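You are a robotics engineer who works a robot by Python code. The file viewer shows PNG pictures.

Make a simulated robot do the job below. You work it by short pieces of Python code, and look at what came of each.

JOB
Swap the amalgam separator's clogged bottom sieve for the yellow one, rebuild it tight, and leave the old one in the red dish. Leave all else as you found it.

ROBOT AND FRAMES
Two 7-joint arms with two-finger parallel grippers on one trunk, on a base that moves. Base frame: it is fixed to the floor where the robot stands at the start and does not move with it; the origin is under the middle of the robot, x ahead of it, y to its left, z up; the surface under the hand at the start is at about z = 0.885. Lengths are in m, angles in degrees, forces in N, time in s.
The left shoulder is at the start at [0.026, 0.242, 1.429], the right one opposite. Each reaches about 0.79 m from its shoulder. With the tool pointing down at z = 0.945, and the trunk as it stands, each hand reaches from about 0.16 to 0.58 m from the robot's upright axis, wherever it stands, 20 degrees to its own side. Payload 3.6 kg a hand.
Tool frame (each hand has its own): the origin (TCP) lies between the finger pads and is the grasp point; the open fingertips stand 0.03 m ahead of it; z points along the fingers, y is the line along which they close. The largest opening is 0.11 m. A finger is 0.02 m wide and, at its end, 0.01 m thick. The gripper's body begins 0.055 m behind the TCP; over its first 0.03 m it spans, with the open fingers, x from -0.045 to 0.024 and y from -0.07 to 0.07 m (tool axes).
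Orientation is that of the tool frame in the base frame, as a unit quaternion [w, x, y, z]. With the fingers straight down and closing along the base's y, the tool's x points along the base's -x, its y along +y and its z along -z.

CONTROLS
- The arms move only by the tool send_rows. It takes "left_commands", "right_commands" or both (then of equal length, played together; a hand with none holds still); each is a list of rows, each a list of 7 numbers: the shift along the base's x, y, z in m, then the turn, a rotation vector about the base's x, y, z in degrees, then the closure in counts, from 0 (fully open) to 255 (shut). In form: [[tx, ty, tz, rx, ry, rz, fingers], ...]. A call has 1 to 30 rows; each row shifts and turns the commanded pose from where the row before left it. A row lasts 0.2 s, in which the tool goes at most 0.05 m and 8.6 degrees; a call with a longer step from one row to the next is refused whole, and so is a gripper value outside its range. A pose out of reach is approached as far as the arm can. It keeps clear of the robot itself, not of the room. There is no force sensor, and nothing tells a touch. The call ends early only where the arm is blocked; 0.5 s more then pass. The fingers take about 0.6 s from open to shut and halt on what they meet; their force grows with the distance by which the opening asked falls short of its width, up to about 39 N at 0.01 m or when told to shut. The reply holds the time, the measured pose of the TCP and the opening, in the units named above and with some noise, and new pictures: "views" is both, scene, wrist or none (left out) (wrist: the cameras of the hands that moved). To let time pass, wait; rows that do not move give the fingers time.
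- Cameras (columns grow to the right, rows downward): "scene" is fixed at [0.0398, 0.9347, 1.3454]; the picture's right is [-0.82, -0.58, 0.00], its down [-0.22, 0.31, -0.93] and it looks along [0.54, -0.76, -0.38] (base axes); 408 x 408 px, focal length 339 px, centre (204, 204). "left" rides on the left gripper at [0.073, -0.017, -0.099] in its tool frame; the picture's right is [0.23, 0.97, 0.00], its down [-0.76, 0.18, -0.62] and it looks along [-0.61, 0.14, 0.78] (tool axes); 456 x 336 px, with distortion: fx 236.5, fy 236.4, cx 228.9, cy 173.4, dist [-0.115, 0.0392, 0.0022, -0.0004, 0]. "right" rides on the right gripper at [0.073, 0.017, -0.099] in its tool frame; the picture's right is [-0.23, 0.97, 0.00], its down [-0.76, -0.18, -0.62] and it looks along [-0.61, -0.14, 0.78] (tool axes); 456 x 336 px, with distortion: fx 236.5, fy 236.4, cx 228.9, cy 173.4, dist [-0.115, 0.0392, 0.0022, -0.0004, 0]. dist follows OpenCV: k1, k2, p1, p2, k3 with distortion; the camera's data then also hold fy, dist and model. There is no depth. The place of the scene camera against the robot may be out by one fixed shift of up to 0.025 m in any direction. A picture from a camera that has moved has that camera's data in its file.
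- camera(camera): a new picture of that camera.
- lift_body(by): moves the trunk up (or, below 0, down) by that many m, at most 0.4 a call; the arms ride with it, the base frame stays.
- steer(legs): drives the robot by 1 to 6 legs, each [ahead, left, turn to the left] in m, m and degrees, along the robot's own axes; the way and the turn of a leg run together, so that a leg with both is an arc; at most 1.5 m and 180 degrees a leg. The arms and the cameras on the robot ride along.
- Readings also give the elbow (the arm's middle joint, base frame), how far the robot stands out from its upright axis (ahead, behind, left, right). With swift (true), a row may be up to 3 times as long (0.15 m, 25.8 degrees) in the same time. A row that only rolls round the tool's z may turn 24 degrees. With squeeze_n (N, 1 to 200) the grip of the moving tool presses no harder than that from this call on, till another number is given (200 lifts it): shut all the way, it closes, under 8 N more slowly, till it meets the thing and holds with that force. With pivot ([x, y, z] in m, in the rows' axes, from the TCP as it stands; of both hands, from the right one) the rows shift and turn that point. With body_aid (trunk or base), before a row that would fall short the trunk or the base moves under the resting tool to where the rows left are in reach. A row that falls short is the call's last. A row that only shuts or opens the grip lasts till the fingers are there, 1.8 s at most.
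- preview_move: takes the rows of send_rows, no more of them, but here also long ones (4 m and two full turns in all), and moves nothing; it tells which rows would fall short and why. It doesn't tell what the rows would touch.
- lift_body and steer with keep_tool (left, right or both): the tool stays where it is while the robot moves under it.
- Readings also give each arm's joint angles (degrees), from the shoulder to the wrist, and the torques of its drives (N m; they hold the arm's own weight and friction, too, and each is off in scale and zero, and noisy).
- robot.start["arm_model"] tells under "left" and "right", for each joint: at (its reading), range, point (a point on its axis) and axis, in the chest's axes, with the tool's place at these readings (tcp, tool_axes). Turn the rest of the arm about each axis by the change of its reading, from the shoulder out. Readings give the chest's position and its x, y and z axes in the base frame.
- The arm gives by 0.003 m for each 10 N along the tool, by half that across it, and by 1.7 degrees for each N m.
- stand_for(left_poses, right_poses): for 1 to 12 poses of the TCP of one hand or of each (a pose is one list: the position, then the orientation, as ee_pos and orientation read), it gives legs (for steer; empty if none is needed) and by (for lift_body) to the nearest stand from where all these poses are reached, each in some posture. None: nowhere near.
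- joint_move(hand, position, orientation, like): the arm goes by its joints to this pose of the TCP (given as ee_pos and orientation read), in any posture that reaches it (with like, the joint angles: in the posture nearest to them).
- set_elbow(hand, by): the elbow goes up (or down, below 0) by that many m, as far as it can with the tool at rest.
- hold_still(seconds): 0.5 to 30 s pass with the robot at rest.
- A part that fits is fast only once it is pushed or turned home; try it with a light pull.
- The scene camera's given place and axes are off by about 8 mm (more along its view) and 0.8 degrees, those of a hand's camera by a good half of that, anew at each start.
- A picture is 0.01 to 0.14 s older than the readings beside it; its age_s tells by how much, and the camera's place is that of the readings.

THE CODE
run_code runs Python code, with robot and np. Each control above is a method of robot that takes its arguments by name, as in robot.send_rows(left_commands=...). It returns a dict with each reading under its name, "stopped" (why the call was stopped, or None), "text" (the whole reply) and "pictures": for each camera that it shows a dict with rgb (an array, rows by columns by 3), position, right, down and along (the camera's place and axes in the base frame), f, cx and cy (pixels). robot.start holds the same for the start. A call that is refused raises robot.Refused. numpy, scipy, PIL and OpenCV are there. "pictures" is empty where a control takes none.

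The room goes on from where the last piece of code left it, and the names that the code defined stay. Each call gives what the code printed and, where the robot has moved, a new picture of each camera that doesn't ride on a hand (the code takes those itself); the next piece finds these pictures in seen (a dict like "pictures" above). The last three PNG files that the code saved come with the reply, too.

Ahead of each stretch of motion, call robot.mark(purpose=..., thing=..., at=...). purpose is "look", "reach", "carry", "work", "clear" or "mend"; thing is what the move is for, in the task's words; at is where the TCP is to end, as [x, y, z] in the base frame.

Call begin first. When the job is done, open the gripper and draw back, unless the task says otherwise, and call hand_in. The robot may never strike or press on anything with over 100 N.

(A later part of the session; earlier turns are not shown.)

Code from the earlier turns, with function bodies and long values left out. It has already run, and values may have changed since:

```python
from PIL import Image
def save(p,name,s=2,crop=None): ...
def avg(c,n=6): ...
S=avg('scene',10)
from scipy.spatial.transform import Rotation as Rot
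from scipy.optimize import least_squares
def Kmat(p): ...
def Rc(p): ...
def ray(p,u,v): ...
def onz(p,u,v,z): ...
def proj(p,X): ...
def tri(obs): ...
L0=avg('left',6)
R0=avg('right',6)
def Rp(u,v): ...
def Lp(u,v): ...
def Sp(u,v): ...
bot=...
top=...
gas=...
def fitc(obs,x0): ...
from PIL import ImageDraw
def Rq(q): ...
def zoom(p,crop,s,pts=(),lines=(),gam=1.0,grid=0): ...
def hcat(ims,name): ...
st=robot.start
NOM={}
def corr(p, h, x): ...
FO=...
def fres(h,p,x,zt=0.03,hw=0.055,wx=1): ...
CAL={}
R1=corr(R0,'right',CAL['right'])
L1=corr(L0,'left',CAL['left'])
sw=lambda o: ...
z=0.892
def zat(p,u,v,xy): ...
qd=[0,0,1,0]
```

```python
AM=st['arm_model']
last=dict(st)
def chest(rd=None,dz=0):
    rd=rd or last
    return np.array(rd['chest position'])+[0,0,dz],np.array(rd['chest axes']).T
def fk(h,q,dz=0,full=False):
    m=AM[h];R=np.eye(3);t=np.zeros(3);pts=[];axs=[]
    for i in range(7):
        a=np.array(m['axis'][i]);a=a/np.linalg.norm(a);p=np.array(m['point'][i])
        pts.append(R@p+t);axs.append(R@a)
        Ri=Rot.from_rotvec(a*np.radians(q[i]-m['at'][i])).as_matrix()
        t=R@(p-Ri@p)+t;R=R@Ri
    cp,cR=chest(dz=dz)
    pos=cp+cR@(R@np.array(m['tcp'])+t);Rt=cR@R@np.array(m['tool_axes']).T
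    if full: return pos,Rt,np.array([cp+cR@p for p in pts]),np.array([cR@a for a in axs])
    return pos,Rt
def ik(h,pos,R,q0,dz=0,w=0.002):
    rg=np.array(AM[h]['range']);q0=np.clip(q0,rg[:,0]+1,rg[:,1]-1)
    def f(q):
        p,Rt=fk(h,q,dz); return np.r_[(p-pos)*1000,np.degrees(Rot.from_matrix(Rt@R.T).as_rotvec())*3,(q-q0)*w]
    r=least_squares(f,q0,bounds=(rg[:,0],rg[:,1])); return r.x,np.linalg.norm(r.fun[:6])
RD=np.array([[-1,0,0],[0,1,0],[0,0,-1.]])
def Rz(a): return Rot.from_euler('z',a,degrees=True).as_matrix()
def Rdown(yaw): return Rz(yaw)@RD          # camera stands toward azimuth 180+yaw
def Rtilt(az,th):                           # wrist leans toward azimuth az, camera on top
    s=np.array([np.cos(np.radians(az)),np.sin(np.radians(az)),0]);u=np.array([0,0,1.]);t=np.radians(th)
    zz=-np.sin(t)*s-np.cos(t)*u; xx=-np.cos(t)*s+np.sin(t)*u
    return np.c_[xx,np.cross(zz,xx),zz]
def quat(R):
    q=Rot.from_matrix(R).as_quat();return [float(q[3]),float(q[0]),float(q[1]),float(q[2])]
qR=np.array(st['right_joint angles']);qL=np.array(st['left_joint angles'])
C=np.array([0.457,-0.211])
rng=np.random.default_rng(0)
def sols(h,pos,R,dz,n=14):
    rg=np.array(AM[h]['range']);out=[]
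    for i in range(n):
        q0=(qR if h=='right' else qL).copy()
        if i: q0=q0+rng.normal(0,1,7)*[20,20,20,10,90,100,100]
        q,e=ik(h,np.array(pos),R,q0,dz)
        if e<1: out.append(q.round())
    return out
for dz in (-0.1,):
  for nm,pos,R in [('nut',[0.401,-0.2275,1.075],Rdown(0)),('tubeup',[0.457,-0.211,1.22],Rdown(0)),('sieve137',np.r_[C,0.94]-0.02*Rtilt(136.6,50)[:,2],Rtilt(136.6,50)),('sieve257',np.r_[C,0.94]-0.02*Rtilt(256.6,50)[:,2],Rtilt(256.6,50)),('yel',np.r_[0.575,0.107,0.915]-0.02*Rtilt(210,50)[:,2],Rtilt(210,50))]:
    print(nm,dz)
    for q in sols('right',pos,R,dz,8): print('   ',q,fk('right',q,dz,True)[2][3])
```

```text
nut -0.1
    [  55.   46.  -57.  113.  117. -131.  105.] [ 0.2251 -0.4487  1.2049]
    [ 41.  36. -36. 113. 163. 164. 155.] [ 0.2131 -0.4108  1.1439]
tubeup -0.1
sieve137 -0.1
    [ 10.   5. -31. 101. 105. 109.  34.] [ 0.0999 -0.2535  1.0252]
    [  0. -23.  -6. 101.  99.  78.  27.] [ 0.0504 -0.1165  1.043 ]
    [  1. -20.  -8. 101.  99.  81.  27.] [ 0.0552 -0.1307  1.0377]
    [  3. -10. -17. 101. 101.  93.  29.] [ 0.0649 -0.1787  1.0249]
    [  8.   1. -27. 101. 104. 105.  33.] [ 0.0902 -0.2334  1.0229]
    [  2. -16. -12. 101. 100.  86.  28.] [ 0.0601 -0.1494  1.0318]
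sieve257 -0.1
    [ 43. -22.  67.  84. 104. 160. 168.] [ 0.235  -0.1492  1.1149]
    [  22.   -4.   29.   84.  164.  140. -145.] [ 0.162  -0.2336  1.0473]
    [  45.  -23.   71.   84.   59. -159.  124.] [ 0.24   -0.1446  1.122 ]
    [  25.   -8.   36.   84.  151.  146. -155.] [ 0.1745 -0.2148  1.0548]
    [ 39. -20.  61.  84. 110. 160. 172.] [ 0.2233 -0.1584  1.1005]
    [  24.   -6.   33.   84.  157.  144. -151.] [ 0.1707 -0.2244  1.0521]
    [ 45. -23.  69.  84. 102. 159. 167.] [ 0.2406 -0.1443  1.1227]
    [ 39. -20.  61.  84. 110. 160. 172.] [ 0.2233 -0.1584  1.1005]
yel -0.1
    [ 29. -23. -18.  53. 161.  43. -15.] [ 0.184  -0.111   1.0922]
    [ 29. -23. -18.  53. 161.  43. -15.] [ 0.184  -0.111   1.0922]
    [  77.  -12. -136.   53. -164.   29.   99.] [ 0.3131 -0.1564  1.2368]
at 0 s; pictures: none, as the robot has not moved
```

```python
from scipy.spatial.transform import Slerp
cmd={'right':[np.array(st['right_ee_pos']),RD.copy(),0.],'left':[np.array(st['left_ee_pos']),RD.copy(),0.]}
def cnt(gap): return float(np.clip(255*(1-gap/0.11),0,255))
def rv(Ra,Rb): return Rot.from_matrix(Rb@Ra.T).as_rotvec()
def plan(h,wps,v=0.035,w=7.5,blend=0.03,start=None):
    """wps: (pos|None, R|None|('yaw',deg), counts|None[, v]); returns list of poses, one per row"""
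    p,R,g=start or cmd[h]; D=[(p,R,g)];T=[0.]
    for wp in wps:
        p1=p if wp[0] is None else np.array(wp[0],float); g1=g if wp[2] is None else wp[2]
        vv=wp[3] if len(wp)>3 else v
        if wp[1] is None: r=np.zeros(3)
        elif isinstance(wp[1],tuple): r=np.array([0,0,np.radians(wp[1][1])])
        else: r=rv(R,wp[1])
        dur=max(np.linalg.norm(p1-p)/vv,np.degrees(np.linalg.norm(r))/w,0.3)
        n=int(np.ceil(dur*10))
        for i in range(1,n+1):
            s=i/n;D.append((p+(p1-p)*s,Rot.from_rotvec(r*s).as_matrix()@R,g+(g1-g)*s));T.append(T[-1]+dur/n)
        p,R,g=D[-1]
    T=np.array(T);N=int(np.ceil(T[-1]-1e-6));P=np.array([d[0] for d in D])
    out=[]
    for k in range(1,N+1):
        t=T[-1]*k/N;i=min(np.searchsorted(T,t-1e-9),len(T)-1);a=(t-T[i-1])/(T[i]-T[i-1])
        Rk=Rot.from_rotvec(rv(D[i-1][1],D[i][1])*a).as_matrix()@D[i-1][1]
        hw=min(0.8*(blend>0),t,T[-1]-t)
        ts=np.linspace(t-hw,t+hw,9);pk=np.array([np.interp(ts,T,P[:,j]).mean() for j in range(3)])
        out.append((pk,Rk,D[i-1][2]+(D[i][2]-D[i-1][2])*a))
    return out
def torows(h,poses,start=None):
    p,R,g=start or cmd[h];rows=[]
    for p1,R1_,g1 in poses:
        rows.append([float(x) for x in np.r_[p1-p,np.degrees(rv(R,R1_)),round(g1)]]);p,R=p1,R1_
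    return rows
def show(r,hs):
    for h in hs:
        Rm=Rq(r[h+'_orientation'])
        print(h,'t',r['t'],'pos',r[h+'_ee_pos'],'err mm',((np.array(r[h+'_ee_pos'])-cmd[h][0])*1000).round(1),'rot',np.degrees(rv(cmd[h][1],Rm)).round(1),'gap',r[h+'_finger_gap'],'\n   q',r[h+'_joint angles'],'tq',r[h+'_joint torques'])
    if r['stopped']: print('STOPPED',r['stopped'])
LOG=[]
def run(right=None,left=None,quiet=False,**kw):
    global last
    ps={h:list(x) for h,x in(('right',right),('left',left)) if x}
    N=max(len(x) for x in ps.values())
    for h in ps: ps[h]+=[ps[h][-1]]*(N-len(ps[h]))
    for a in range(0,N,30):
        args={h+'_commands':torows(h,ps[h][a:a+30]) for h in ps}
        r=robot.send_rows(views='none',**args,**kw); last=r; LOG.append(r)
        for h in ps: cmd[h]=list(ps[h][a:a+30][-1])
        if r['stopped']:
            print(r['text'])
            for h in ps: cmd[h][0]=np.array(r[h+'_ee_pos']);cmd[h][1]=Rq(r[h+'_orientation'])
            show(r,ps); raise RuntimeError('stopped')
    if not quiet: show(r,ps)
    return r
def prev(right=None,left=None):
    ps={h:list(x) for h,x in(('right',right),('left',left)) if x}
    N=max(len(x) for x in ps.values())
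    for h in ps:
        ps[h]+=[ps[h][-1]]*(N-len(ps[h]))
        if N>30: ps[h]=[ps[h][int(round(i))] for i in np.linspace(0,N-1,30)]
    r=robot.preview_move(**{h+'_commands':torows(h,ps[h]) for h in ps}); print(N,'rows:',r['text']); return r
def W(n,t): return np.array([0.973*n+0.23*t,-0.23*n+0.973*t])
def NT(p): return np.array([0.973*p[0]-0.23*p[1],0.23*p[0]+0.973*p[1]])
Rl=Rtilt(120,25)@Rz(180)
pr=plan('right',[([0.3745,-0.335,1.14],None,None),([0.39,-0.25,1.16],Rdown(-20),None)])
pl=plan('left',[([0.32,0.16,1.08],Rl,None)])
prev(pr,pl)
prev(plan('right',[([0.3745,-0.335,1.14],None,None),([0.457,-0.211,1.2],Rdown(-20),None)]))
print('tag',NT(onz(R1,267/2.5,362/2.5,0.889)),'box',NT(onz(R1,135/2.5,495/2.5,0.889)),'kbd',NT(onz(S,850/2.5,402/2.5,0.889)),NT(onz(S,912/2.5,416/2.5,0.889)),NT(onz(S,853/2.5,467/2.5,0.892)))
```

```text
9 rows: right hand would fall short: row 1, 2, 3, 4, 5, 6 (row 1: the arm would meet the robot's body; short by 0.023 m and 0.0 degrees; another posture of the arm reaches the last pose; with body_aid the robot looks for a place from which the rows are in reach)
7 rows: right hand would fall short: row 1, 2, 3, 4, 5, 6, 7 (row 1: the arm would meet the robot's body; short by 0.029 m and 0.0 degrees; another posture of the arm reaches the last pose; with body_aid the robot looks for a place from which the rows are in reach)
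tag [ 0.535  -0.4134] box [ 0.635  -0.5372] kbd [ 0.6363 -0.7298] [ 0.504  -0.7224] [ 0.4257 -0.3469]
at 0 s; pictures: scene
```

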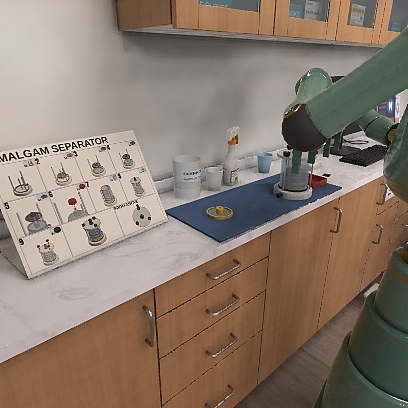

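```python
print('floor thing',NT(onz(R1,150/2.5,35/2.5,0.03)),NT(onz(S,930/2.5,725/2.5,0.03)))
b=W(0.055,-0.16);print(b)
fake=dict(st);fake['chest position']=list(np.r_[b,0]+Rz(-13.3)@np.array(st['chest position']));fake['chest axes']=(Rz(-13.3)@np.array(st['chest axes']).T).T.tolist()
last=fake
def track(h,q,wps,p0,R0_,dz=0):
    ps=plan(h,wps,start=(np.array(p0),R0_,0),v=0.02,w=6);worst=0
    for p,R,g in ps:
        q,e=ik(h,p,R,q,dz,w=0.02);worst=max(worst,e)
    return q,worst,ps[-1][0],ps[-1][1]
q=qL.copy();p,R=fk('left',q)
T5=Rtilt(136.6,50)
seq=[('up',[p[0],p[1],1.17],R),('nut1',[0.401,-0.2275,1.075],R),('nut3',[0.499,-0.251,1.075],R),('store',np.r_[W(0.5,0.05),0.925],R),('tubeup',[0.457,-0.211,1.2],R),('tubest',np.r_[W(0.57,0.1),1.01],R),('lid',np.r_[W(0.48,0.3),0.94],R),('mid',[0.43,-0.15,1.15],Rtilt(136.6,25)@Rz(-90)),('tiltup',[0.44,-0.2,1.1],T5),('tilt',np.r_[C,0.94]-0.02*T5[:,2],T5),('dish',np.r_[W(0.52,-0.247),0.93],Rtilt(140,50)),('yel',np.r_[0.56,0.107,0.93],Rtilt(170,50))]
for nm,p1,R1_ in seq:
    q,e,p,R=track('left',q,[(p1,R1_,None)],p,R); print(nm,q.round(),round(e,2),fk('left',q,0,True)[2][3])
last=dict(st)
prev(left=plan('left',[([0.3483,0.0187,1.17],None,None)]))
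```

```text
floor thing [ 0.4189 -0.9424] [ 0.4553 -1.0518]
[ 0.0167 -0.1683]
up [  62.   15.  -72.  109.  117. -136.  137.] 0.0 [0.3769 0.0504 1.2876]
nut1 [  47.   13.  -66.   95.   93. -128.  113.] 0.0 [0.3337 0.0509 1.2236]
nut3 [  54.    4.  -60.   66.   86. -118.   90.] 0.0 [ 0.3502 -0.0028  1.2554]
store [ 37.  26. -58.  70.  72. -91.  63.] 0.0 [0.3023 0.1287 1.2019]
tubeup [  69.   18.  -69.   94.  118. -132.  118.] 0.0 [0.3935 0.064  1.3261]
tubest [  48.   27.  -53.   64.   83. -102.   58.] 0.0 [0.3429 0.1295 1.2466]
lid [ 32.  48. -46.  62.  84. -82.  29.] 0.0 [0.2776 0.2415 1.2467]
mid [  47.   38.  -62.  124.   77. -105.  -15.] 0.0 [0.3301 0.1846 1.2591]
tiltup [ 53.  39. -90. 119.  25. -67. -94.] 0.0 [0.3368 0.1856 1.2695]
tilt [ 40.  31. -93.  92.  -1. -46. -90.] 0.0 [0.3028 0.1525 1.2107]
dish [ 41.  -1. -91.  57.   1. -45. -89.] 0.0 [ 0.2843 -0.0177  1.1905]
yel [ 31.  54. -78.  79. -14. -32. -67.] 0.0 [0.258  0.2658 1.2542]
3 rows: every row is in reach
at 0 s; pictures: scene
```

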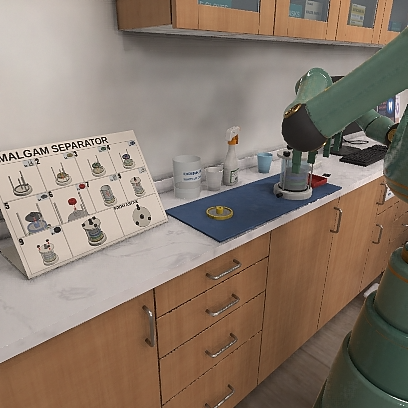

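```python
VIEWS=[]
def look(h='left',n=4,name=None):
    global last
    rs=[robot.camera(camera=h) for i in range(n)];ps=[r['pictures'][h] for r in rs]
    p=dict(ps[-1]);p['rgb']=np.mean([q['rgb'].astype(float) for q in ps],0).round().astype(np.uint8)
    for k in('position','right','down','along'): p[k]=np.mean([q[k] for q in ps],0)
    p['h']=h;p['name']=name;p['cmd']=[np.copy(x) for x in cmd[h]]
    if h+'_ee_pos' in rs[0]:
        p['ee']=np.mean([r[h+'_ee_pos'] for r in rs],0);p['eeR']=Rot.from_matrix([Rq(r[h+'_orientation']) for r in rs]).mean().as_matrix()
        p['gap']=np.mean([r[h+'_finger_gap'] for r in rs]);p['tq']=np.mean([r[h+'_joint torques'] for r in rs],0);p['q']=np.mean([r[h+'_joint angles'] for r in rs],0)
    VIEWS.append(p);return p
cc=lambda p:corr(p,p['h'],CAL[p['h']])
V0=look(name='start')
robot.mark(purpose='reach',thing='lid nut of the amalgam separator',at=[0.3483,0.0187,1.17])
run(left=plan('left',[([0.3483,0.0187,1.17],None,None)],v=0.028))
V1=look(name='up')
robot.mark(purpose='reach',thing='lid nut of the amalgam separator',at=[0.362,-0.23,1.17])
r=robot.steer(legs=[[0.028,-0.168,-13.3]]);last=r;print(r['text'])
V2=look(name='after steer');W2=look('right')
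for h,p in(('left',V2),('right',W2)):
    if 'ee' in p: cmd[h][0]=p['ee'].copy();cmd[h][1]=p['eeR'].copy()
    else: cmd[h][0]=np.array(r[h+'_ee_pos']);cmd[h][1]=Rq(r[h+'_orientation'])
print(V2.keys())
save(V1,'a.png',2.5);save(V2,'b.png',2.5);save(W2,'c.png',2.5)
```

```text
left t 1.1 pos [0.3473, 0.0212, 1.1691] err mm [-1.   2.5 -0.9] rot [ 0.  -0.1 -0.1] gap 0.11 
   q [61.4, 15.2, -71.8, 109.1, 116.6, -136.7, 137.0] tq [11.89, -1.41, 5.5, 2.67, 0.06, 0.1, 0.08]
t: 2.8
left_ee_pos: [0.3524, -0.2265, 1.1691]
left_orientation: [0.0, 0.117, 0.993, -0.001]
left_finger_gap: 0.11
left_joint angles: [61.5, 15.1, -71.8, 108.8, 116.7, -136.7, 136.9]
left_joint torques: [11.61, -1.75, 5.79, 3.27, -0.1, 0.12, 0.12]
left_elbow: [0.3677, 0.0499, 1.2865]
right_ee_pos: [0.2924, -0.5885, 1.058]
right_orientation: [0.0, 0.117, 0.993, 0.0]
right_finger_gap: 0.1099
right_joint angles: [17.8, -8.0, 26.5, 106.6, 91.1, 162.2, 75.8]
right_joint torques: [9.98, 1.13, -0.93, 6.02, 0.01, -0.1, 0.02]
right_elbow: [0.0995, -0.4066, 1.1403]
trunk travel left (down, up): [-0.543, 0.22]
robot x, y, heading: [0.0101, -0.1697, -13.5]
stands out: [0.427, 0.302, 0.359, 0.412]
chest position: [0.0147, -0.1679, 1.4301]
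chest axes: [[0.9726, -0.2318, -0.0163], [0.2318, 0.9728, -0.0019], [0.0163, -0.0019, 0.9999]]
dict_keys(['position', 'right', 'down', 'along', 'f', 'cx', 'cy', 'fy', 'dist', 'model', 'age_s', 'rgb', 'h', 'name', 'cmd'])
at 3 s; pictures: scene, a.png, b.png, c.png
```

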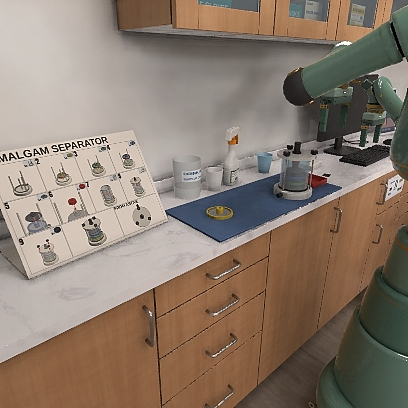

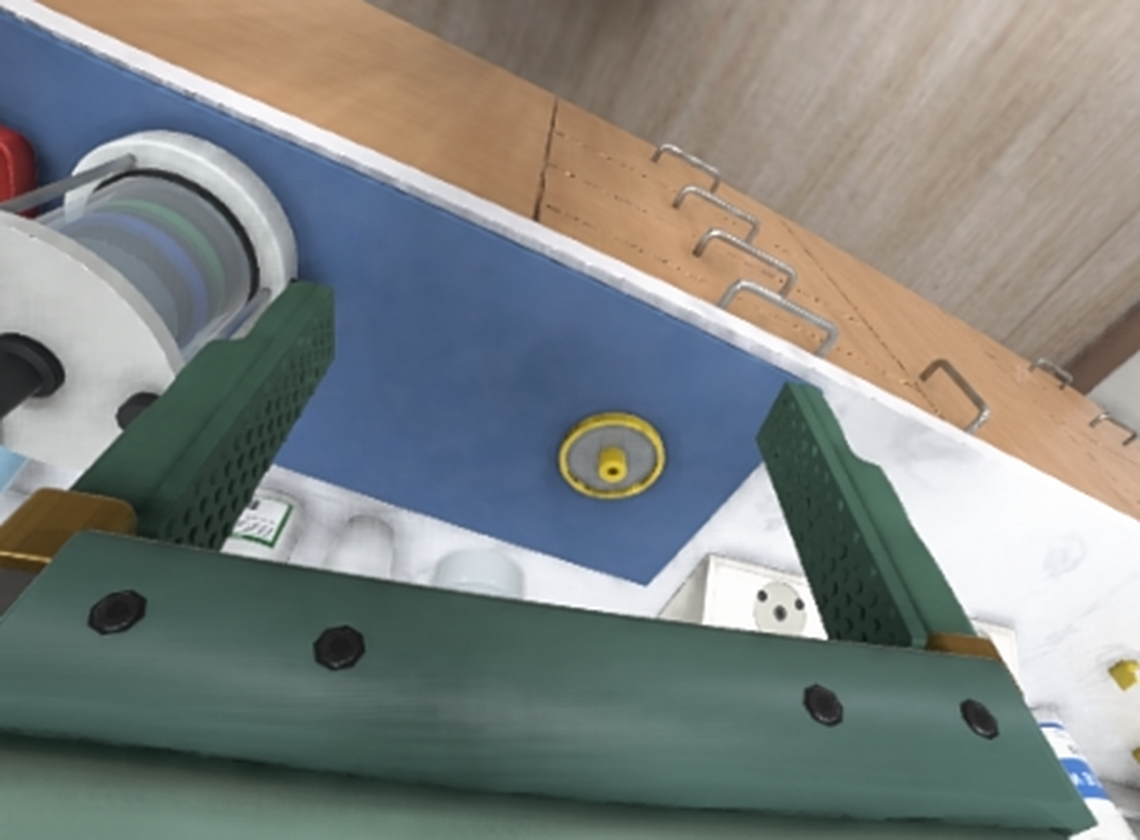

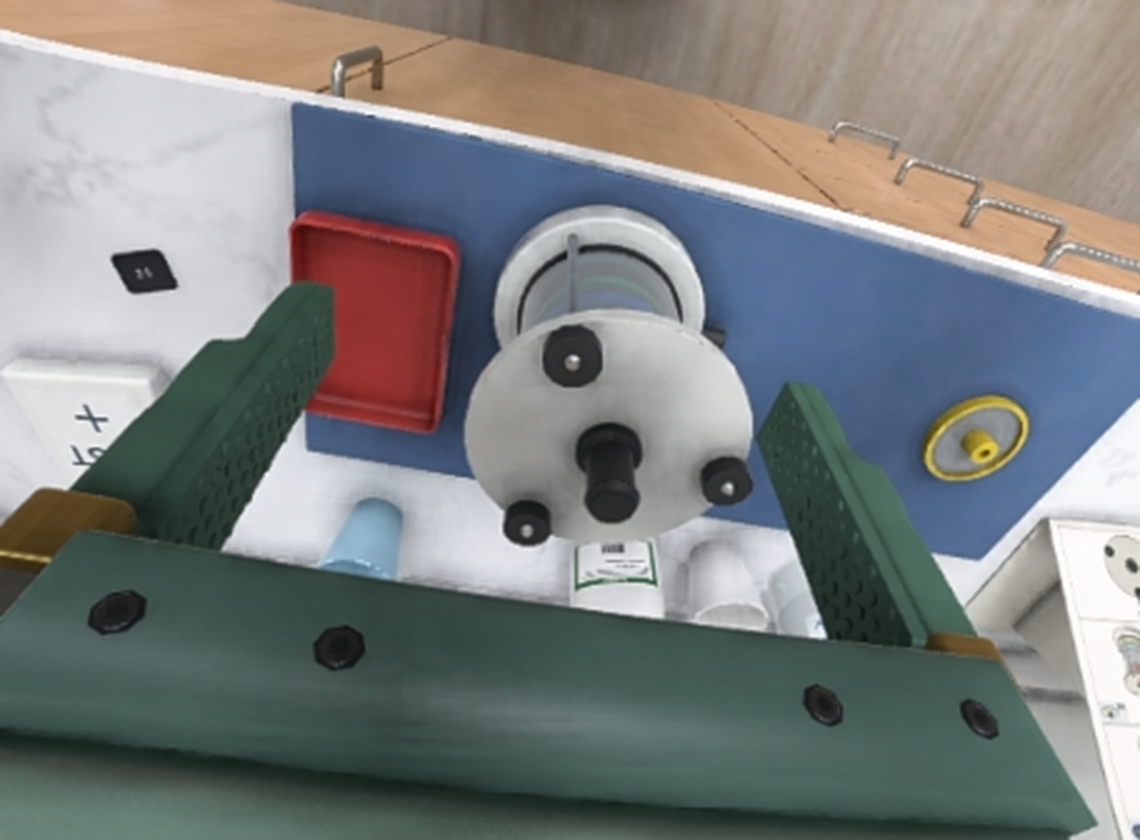

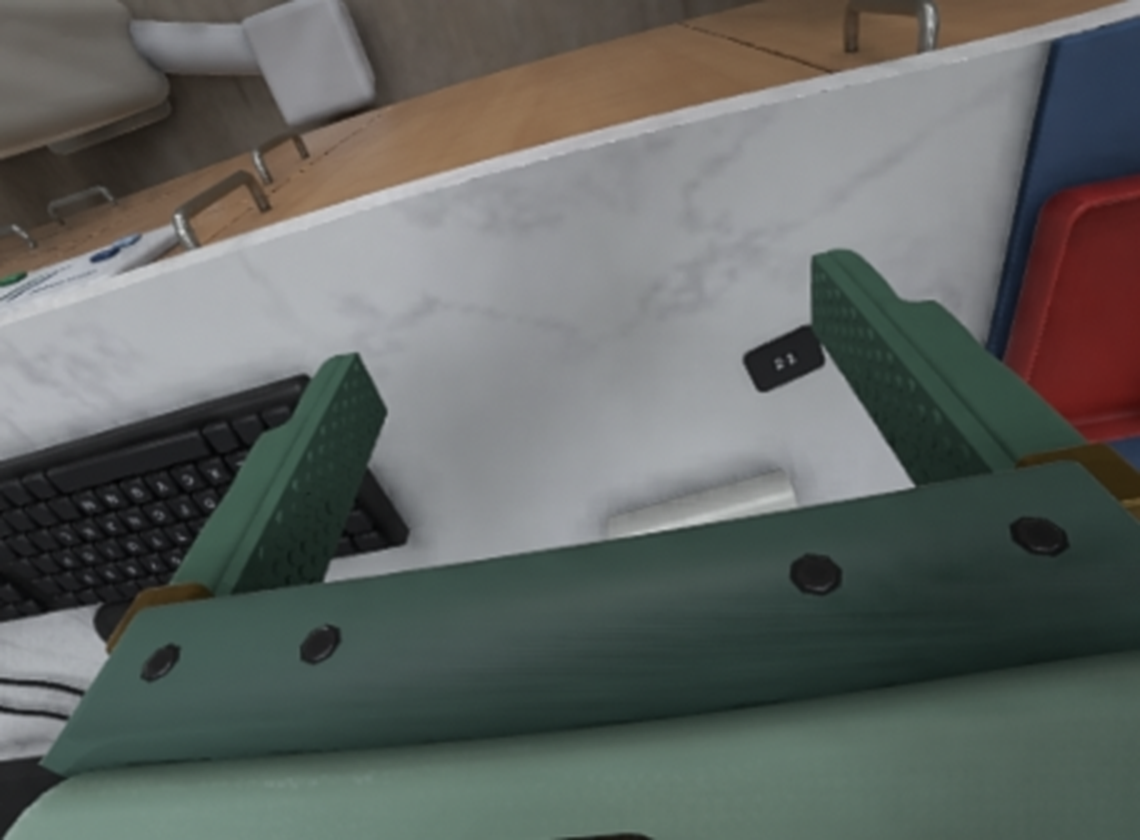

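```python
r=robot.camera(camera='left');print(r.keys(),r['text'])
for p in(V0,V1,V2): print(cc(p)['tcp'],np.degrees(rv(RD,cc(p)['Rt'])))
ps=[robot.camera(camera='left')['pictures']['left']['position'] for i in range(6)];print(np.std(ps,0)*1000)
zoom(V2,(180,75,310,225),8,gam=0.7,grid=10).save('a.png')
zoom(V1,(0,45,130,195),8,gam=0.7,grid=10).save('b.png')
hcat([zoom(V0,(218,180,278,240),8,grid=10),zoom(V1,(215,152,275,212),8,grid=10),zoom(V2,(360,145,420,205),8,grid=10)],'c.png')
```

```text
dict_keys(['stopped', 'text', 'taken', 'pictures']) taken
[0.3483 0.0187 1.0964] [ 0.      0.     -0.1146]
[0.3477 0.0216 1.1684] [-0.0205 -0.1095 -0.0719]
[ 0.3532 -0.2269  1.1692] [ -0.1229   0.081  -13.3175]
[0. 0. 0.]
at 3 s; pictures: a.png, b.png, c.png
```

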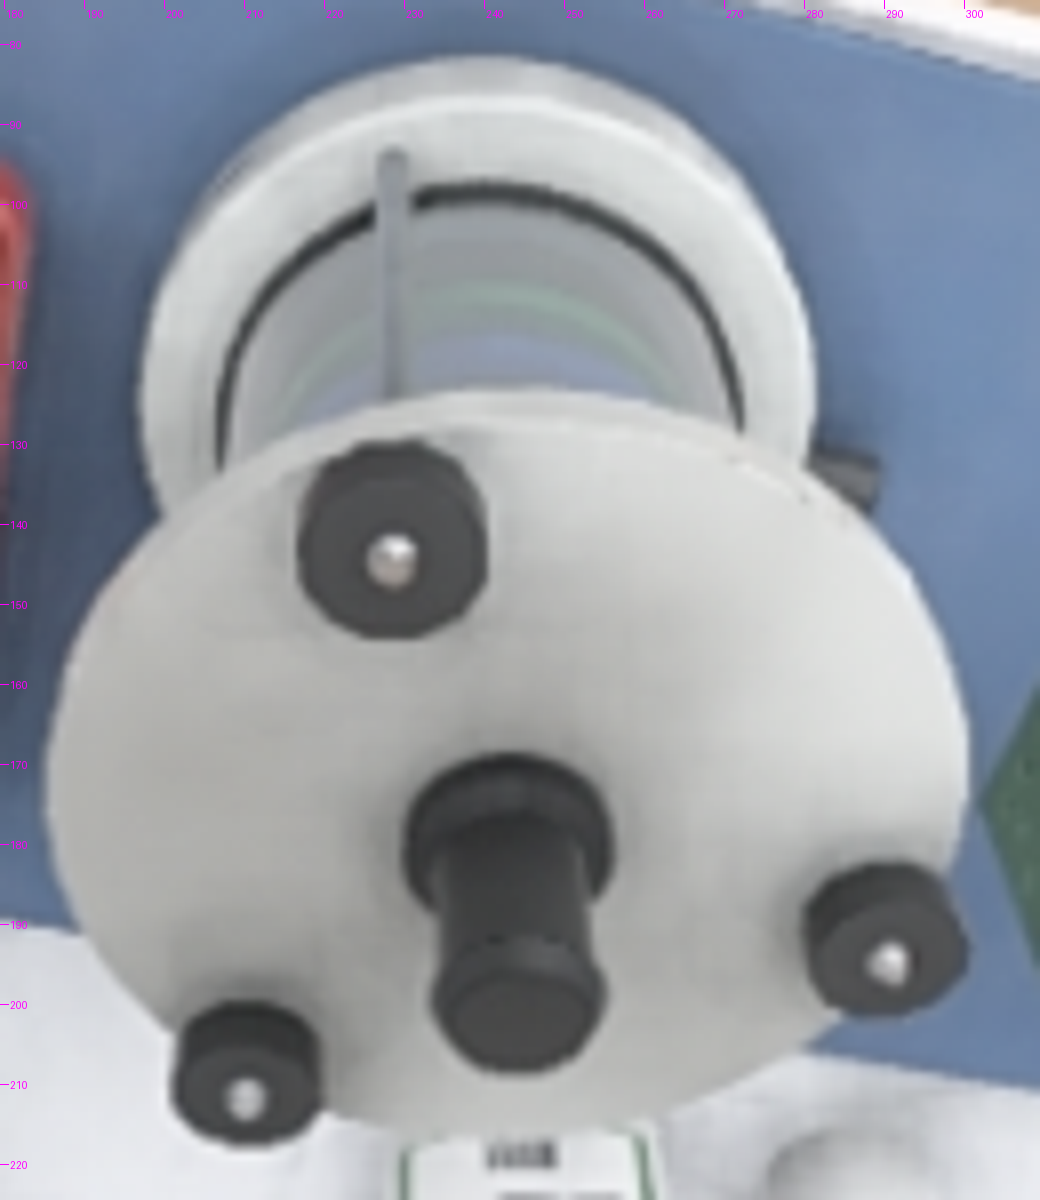

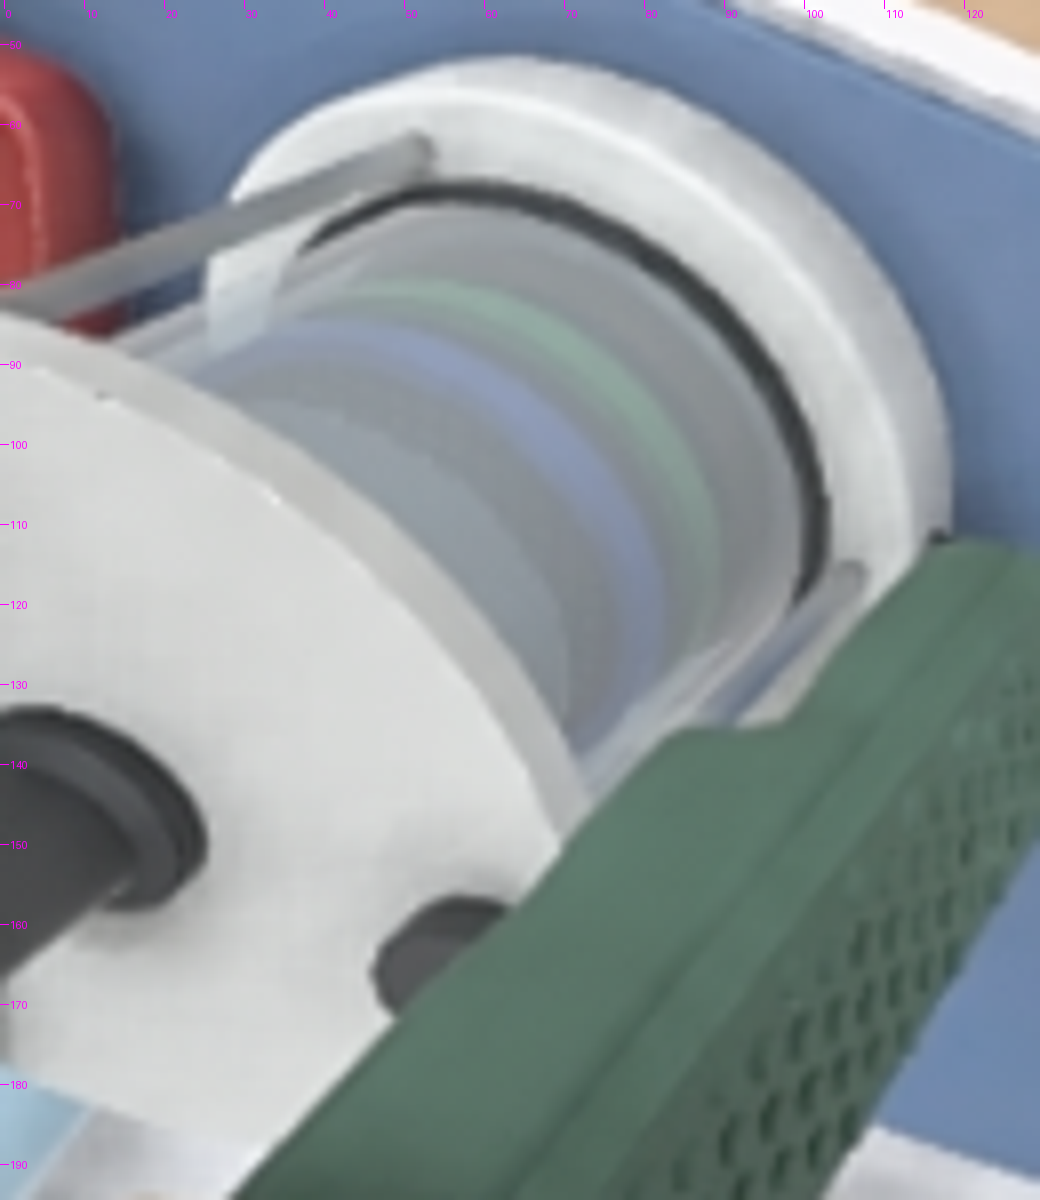

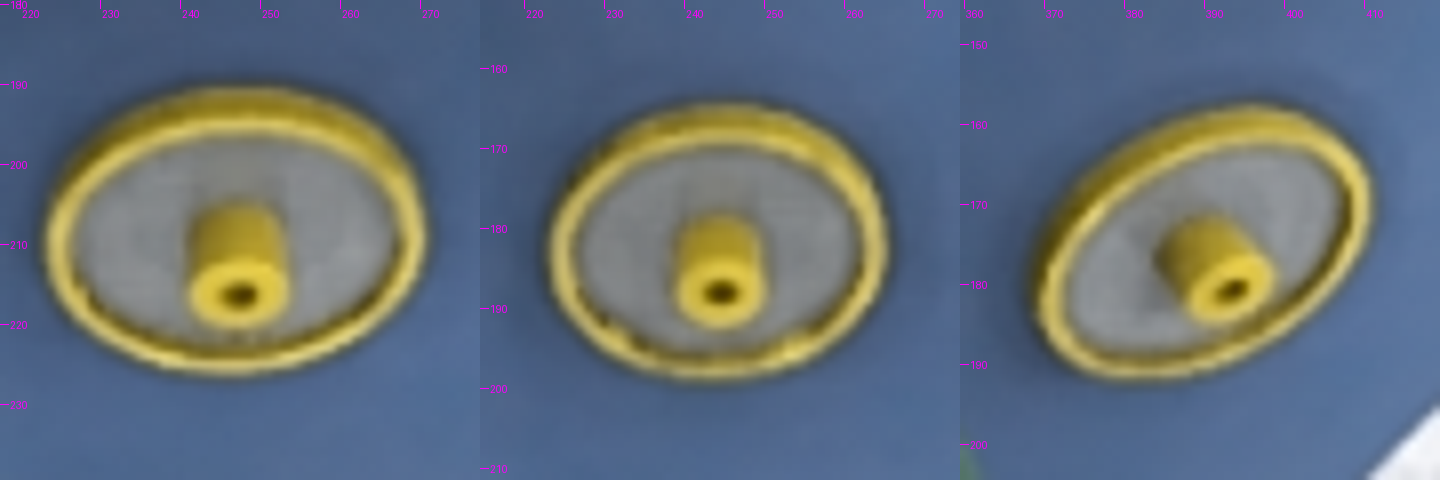

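```python
def Z(p,crop,s,xo=0): return lambda x,y:(p,crop[0]+(x-xo)/s-0.5,crop[1]+y/s-0.5)
a=Z(V2,(180,75),8);b=Z(V1,(0,45),8);l0=Z(V0,(0,50),6);r0=Z(R0,(280,40),6);R0['h']='right'
M=dict(cx=0.457,cy=-0.211,phi=196.6,Rr=0.058,zrod=1.057,zbt=0.916,zbb=0.893,Rb=0.07,zlt=1.043,zlb=1.035,Rl=0.07,zin=1.08,Rn=0.011,znt=1.055,yx=0.5755,yy=0.107,yz=0.915)
def rod(m,i): 
    an=np.radians(m['phi']-120*i);return np.array([m['cx']+m['Rr']*np.cos(an),m['cy']+m['Rr']*np.sin(an)])
cen=lambda m:np.array([m['cx'],m['cy']])
PT=[];CI=[]
def pt(fn,*obs):
    for o in obs: PT.append((fn,o))
def ci(fn,zf,pts):
    for xy in pts: CI.append((fn,zf(*xy)))
rtop=lambda i:(lambda m:np.r_[rod(m,i),m['zrod']]); rfoot=lambda i:(lambda m:np.r_[rod(m,i),m['zbt']])
pt(rtop(0),a(393,562),r0(1042,745));pt(rtop(1),a(890,966));pt(rtop(2),a(246,1100))
pt(rfoot(0),a(393,160),b(422,152),l0(100,180),r0(412,250));pt(rfoot(1),b(850,575))
pt(lambda m:np.r_[cen(m),m['zin']],a(520,1018))
pt(lambda m:np.array([m['yx'],m['yy'],m['yz']]),(V0,247.4,216.0),(V1,244.6,187.9),(V2,393.4,180.5))
lidt=lambda m:(cen(m),m['zlt'],m['Rl']);lidb=lambda m:(cen(m),m['zlb'],m['Rl']);bast=lambda m:(cen(m),m['zbt'],m['Rb']);basb=lambda m:(cen(m),m['zbb'],m['Rb'])
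nutt=lambda i:(lambda m:(rod(m,i),m['znt'],m['Rn']))
ci(lidt,a,[(47,800),(560,424),(700,450),(800,498),(968,760),(680,1108),(90,950),(560,1137),(400,1132),(800,1045)])
ci(lidt,b,[(100,395),(275,498),(420,625),(520,765),(560,845),(200,1130)])
ci(lidb,a,[(520,387),(400,398),(650,400),(750,432)]);ci(lidb,b,[(40,322),(200,385),(400,515),(520,660),(585,780)])
ci(basb,a,[(490,56),(380,72),(600,72),(280,128),(700,130)]);ci(basb,b,[(520,56),(620,72),(750,140),(850,240),(930,380),(950,480)])
ci(basb,l0,[(200,90),(300,108),(400,160),(500,250),(570,350),(605,450)]);ci(basb,r0,[(102,480),(115,400),(160,315),(240,230),(340,160),(440,120),(520,112)])
ci(bast,a,[(490,98),(380,115),(600,115),(250,200),(720,200),(138,400),(160,510),(815,400)]);ci(bast,b,[(460,88),(580,115),(720,200),(830,320),(900,470),(210,260)])
ci(bast,l0,[(150,118),(250,146),(350,200),(450,285),(523,376),(562,480)]);ci(bast,r0,[(125,600),(132,490),(186,378),(277,277),(398,192),(520,150),(620,146),(800,260),(832,360),(170,700),(240,765)])
ci(nutt(0),a,[(297,560),(488,560),(390,639),(330,618),(455,618)]);ci(nutt(1),a,[(969,945),(880,1017),(940,995),(820,990)]);ci(nutt(2),a,[(170,1085),(323,1090),(250,1147)])
def BA(free,M0,cal=True,verbose=True,pt_=None,ci_=None):
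    global CAL
    P_=PT if pt_ is None else pt_;C_=CI if ci_ is None else ci_
    vs=list({id(o[0]):o[0] for _,o in P_+C_}.values());idx={id(v):i for i,v in enumerate(vs)};nf=len(free)
    def un(x):
        m=dict(M0);m.update(zip(free,x[:nf]));cal_={'left':x[nf:nf+6],'right':x[nf+6:nf+12]} if cal else CAL
        qs=[]
        for i,v in enumerate(vs):
            q=corr(v,v['h'],cal_[v['h']]);d=x[nf+12+6*i:nf+18+6*i];dR=Rot.from_rotvec(np.radians(d[3:])).as_matrix()
            q['position']=q['tcp']+dR@(q['position']-q['tcp'])+d[:3]/1000
            for k in('right','down','along'): q[k]=dR@q[k]
            qs.append(q)
        return m,cal_,qs
    def f(x,parts=False):
        m,cal_,qs=un(x);r1=[];r2=[]
        for fn,(p,u,v) in P_: r1+=list(proj(qs[idx[id(p)]],fn(m))[0]-[u,v])
        for fn,(p,u,v) in C_:
            q=qs[idx[id(p)]];c,z,R_=fn(m);X=onz(q,u,v,z);d=X[:2]-c;d/=np.linalg.norm(d)
            uv=proj(q,[np.r_[c+d*R_,z],np.r_[c+d*R_+1e-4*np.array([-d[1],d[0]]),z]]);tg=uv[1]-uv[0];tg/=np.linalg.norm(tg);e=uv[0]-[u,v]
            r2.append(e[0]*tg[1]-e[1]*tg[0])
        r3=np.r_[fres('left',L0,cal_['left']),fres('right',R0,cal_['right'])]
        if parts: return np.array(r1),np.array(r2),r3
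        return np.r_[np.array(r1)/0.5,np.array(r2)/0.5,r3/0.8,x[nf:nf+12]/np.array([3,3,5,.4,.4,.4]*2),x[nf+12:]/np.tile([.4,.4,.4,.1,.1,.1],len(vs))]
    x0=np.r_[[M0[k] for k in free],CAL['left'],CAL['right'],np.zeros(6*len(vs))]
    r=least_squares(f,x0,x_scale='jac',loss='soft_l1',f_scale=2,max_nfev=25);m,cal_,qs=un(r.x)
    sd=np.sqrt(np.diag(np.linalg.pinv(r.jac.T@r.jac)))
    if cal: CAL=cal_
    if verbose:
        print({k:(round(m[k],4),round(sd[i]*1000,1)) for i,k in enumerate(free)}.__repr__().replace('np.float64',''));print('cal',CAL,sd[nf:nf+6])
        print('rms',[np.sqrt(np.mean(p**2)).round(2) if len(p) else 0 for p in f(r.x,True)],'pts',f(r.x,True)[0].round(1))
    return m
M=BA(list(M),M)
```

```text
{'cx': ((0.4577), (0.7)), 'cy': ((-0.2088), (0.5)), 'phi': ((196.7908), (223.5)), 'Rr': ((0.0585), (0.3)), 'zrod': ((1.0581), (0.7)), 'zbt': ((0.9154), (1.1)), 'zbb': ((0.8928), (1.3)), 'Rb': ((0.0689), (0.2)), 'zlt': ((1.0433), (0.8)), 'zlb': ((1.0325), (0.9)), 'Rl': ((0.0686), (0.3)), 'zin': ((1.082), (1.0)), 'Rn': ((0.012), (0.3)), 'znt': ((1.0568), (0.9)), 'yx': ((0.5716), (2.6)), 'yy': ((0.1074), (1.5)), 'yz': ((0.9131), (2.5))}
cal {'left': array([ 2.7088, -5.1996,  4.9578, -0.0208, -0.0271, -0.1441]), 'right': array([-5.2547,  1.0549,  6.2815, -0.3902,  0.9566,  0.2799])} [0.4268 0.4389 0.4888 0.1401 0.1514 0.1099]
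rms [np.float64(0.33), np.float64(0.48), np.float64(0.69)] pts [-0.2  0.4  0.1 -0.2 -0.2 -0.   0.1  0.   0.3  0.6  0.1 -0.3  0.3 -0.9 -0.5 -0.4  0.4 -0.6 -0.2  0.   0.1 -0.2 -0.1 -0.2  0.1  0.5]
at 3 s; pictures: none, as the robot has not moved
```

```python
cmd['left'][0]=np.array([0.3528,-0.2267,1.1692]);cmd['left'][1]=Rdown(-13.35)
n1=rod(M,0);print(n1,rod(M,1),rod(M,2))
robot.mark(purpose='reach',thing='near lid nut',at=[*n1,1.0755])
run(left=plan('left',[(np.r_[n1,1.105],Rdown(-48),cnt(0.04))],v=0.02))
V3=look(name='pre1')
def circ(p,c,z,R,n=48,a0=0,a1=360):
    an=np.radians(np.linspace(a0,a1,n));return proj(p,np.c_[c[0]+R*np.cos(an),c[1]+R*np.sin(an),np.full(n,z)])
def over(p,m=None):
    m=m or M;q=cc(p)
    return [circ(q,*f(m)) for f in(lidt,basb,nutt(0),nutt(1),nutt(2))]
zoom(V3,(0,0,456,336),3,lines=over(V3),gam=0.75).save('a.png')
print(cc(V3)['tcp'])
```

```text
[ 0.4016 -0.2257] [ 0.471  -0.1518] [ 0.5003 -0.2489]
left t 4.9 pos [0.4015, -0.2267, 1.1041] err mm [-0.1 -1.  -0.9] rot [-0.  -0.1  0.1] gap 0.0399 
   q [46.5, 11.2, -59.3, 96.2, 99.5, -139.5, 84.1] tq [12.37, -2.97, 4.22, 4.89, 0.07, -0.08, 0.14]
[ 0.4028 -0.2276  1.1065]
at 5 s; pictures: scene, a.png
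```

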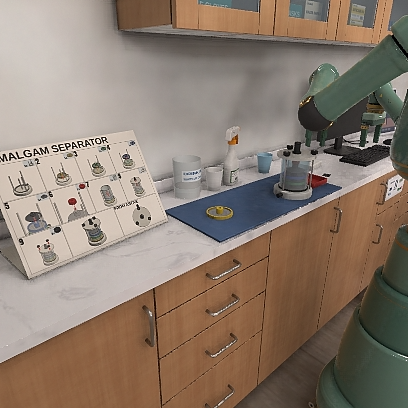

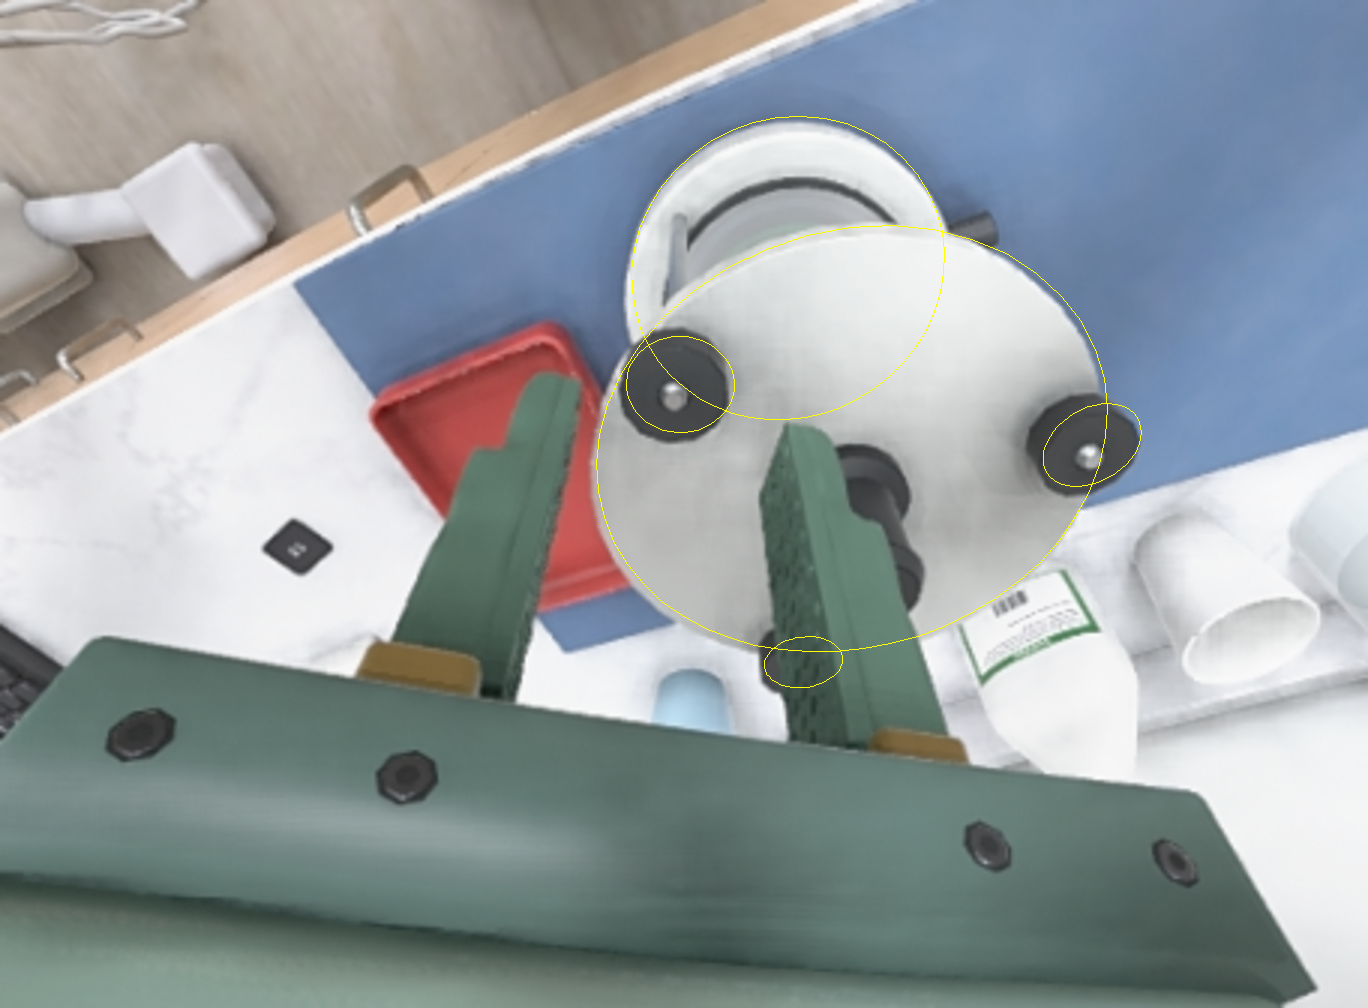

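```python
for i in range(3):
    p=robot.camera(camera='left')['pictures']['left'];p['h']='left';print('cam',cc(p)['tcp'],np.degrees(rv(cmd['left'][1],cc(p)['Rt'])),p['age_s'])
    r=robot.hold_still(seconds=0.5);print('rd ',r['t'],r['left_ee_pos'],np.degrees(rv(cmd['left'][1],Rq(r['left_orientation']))),r['left_joint angles'],r['left_joint torques'],r['chest position'],fk('left',r['left_joint angles'])[0])
V3b=look(name='pre1b');print(cc(V3b)['tcp'])
hcat([zoom(V3,(190,90,290,190),7,gam=0.7,grid=10),zoom(V3b,(190,90,290,190),7,gam=0.7,grid=10)],'a.png')
print(np.abs(V3['rgb'].astype(float)-V3b['rgb']).mean())
```

```text
cam [ 0.4028 -0.2276  1.1065] [-0.0361 -0.223   0.0067] 0.094
rd  5.4 [0.4018, -0.2272, 1.104] [-0.0466 -0.1047  0.0983] [46.5, 11.1, -59.3, 96.0, 99.4, -139.5, 84.0] [11.63, -2.57, 4.49, 4.49, -0.04, 0.02, 0.1] [0.0148, -0.1709, 1.4303] [ 0.4016 -0.2287  1.1058]
cam [ 0.4032 -0.2281  1.1064] [-0.031  -0.2394  0.0098] 0.103
rd  5.9 [0.4011, -0.2271, 1.1049] [ 0.1161 -0.3026  0.0983] [46.5, 11.1, -59.3, 96.0, 99.4, -139.5, 84.0] [12.04, -2.23, 4.44, 4.65, -0.01, 0.0, 0.13] [0.0147, -0.1709, 1.4303] [ 0.4016 -0.2287  1.1058]
cam [ 0.403  -0.2281  1.1064] [-0.0402 -0.2317 -0.0015] 0.112
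rd  6.4 [0.4011, -0.227, 1.1049] [ 0.1627 -0.1979  0.0983] [46.5, 11.1, -59.3, 96.0, 99.5, -139.5, 84.0] [12.15, -2.35, 4.37, 4.62, -0.03, -0.01, 0.13] [0.0147, -0.1709, 1.4303] [ 0.4013 -0.2287  1.1058]
[ 0.4031 -0.2281  1.1064]
5.386391325536063
at 6 s; pictures: scene, a.png
```

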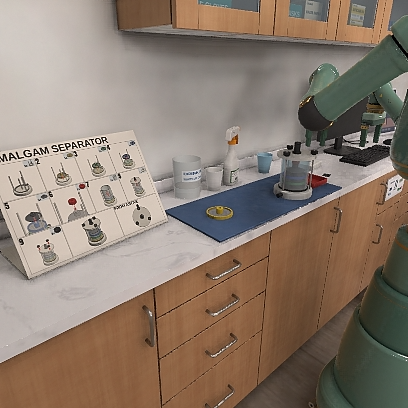

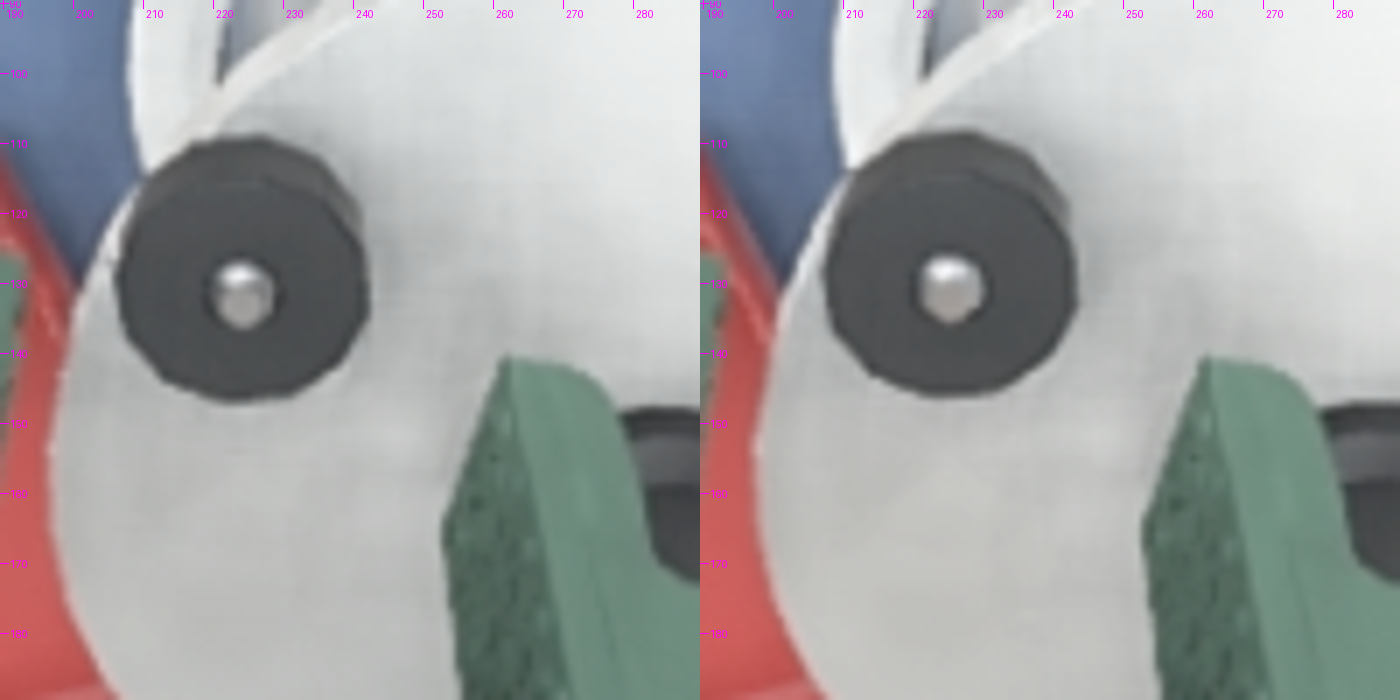

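```python
def roll(h,deg,g=None,dz=0,w=20):
    p,R,g0=cmd[h];N=int(np.ceil(abs(deg)/w));ax=-R[:,2]
    return [(p+np.array([0,0,dz*k/N]),Rot.from_rotvec(ax*np.radians(deg*k/N)).as_matrix()@R,g0 if g is None else g) for k in range(1,N+1)]
def look(h='left',n=4,name=None):
    rs=[robot.camera(camera=h) for i in range(n)];ps=[r['pictures'][h] for r in rs]
    p=dict(ps[-1]);p['rgb']=np.mean([q['rgb'].astype(float) for q in ps],0).round().astype(np.uint8)
    p['h']=h;p['name']=name;p['cmd']=[np.copy(x) for x in cmd[h]];p['rd']={k:v for k,v in last.items() if k!='pictures'}
    VIEWS.append(p);return p
robot.mark(purpose='reach',thing='near lid nut',at=[*n1,1.0755])
run(left=roll('left',-122));V4=look(name='r1');print(cc(V4)['tcp'])
run(left=roll('left',-122));V5=look(name='r2');print(cc(V5)['tcp'])
zoom(V4,(0,0,456,336),3,lines=over(V4),gam=0.75).save('a.png');zoom(V5,(0,0,456,336),3,lines=over(V5),gam=0.75).save('b.png')
hcat([zoom(V4,(190,90,290,190),7,gam=0.7,grid=10),zoom(V5,(190,90,290,190),7,gam=0.7,grid=10)],'c.png')
```

```text
left t 8.9 pos [0.402, -0.2278, 1.1056] err mm [ 0.4 -2.1  0.6] rot [0.1 0.1 0.2] gap 0.0399 
   q [45.5, 10.5, -57.8, 95.8, 99.8, -141.3, -37.5] tq [11.72, -2.08, 4.29, 4.57, -0.16, 0.03, 0.12]
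[ 0.4012 -0.2281  1.105 ]
left t 10.9 pos [0.3997, -0.2273, 1.104] err mm [-1.9 -1.6 -1. ] rot [ 0.1 -0.2 -0. ] gap 0.0399 
   q [45.6, 10.6, -58.3, 96.2, 99.7, -141.2, -159.4] tq [12.33, -1.78, 4.28, 4.94, 0.03, 0.03, 0.16]
[ 0.3993 -0.2256  1.1033]
at 11 s; pictures: scene, a.png, b.png, c.png
```

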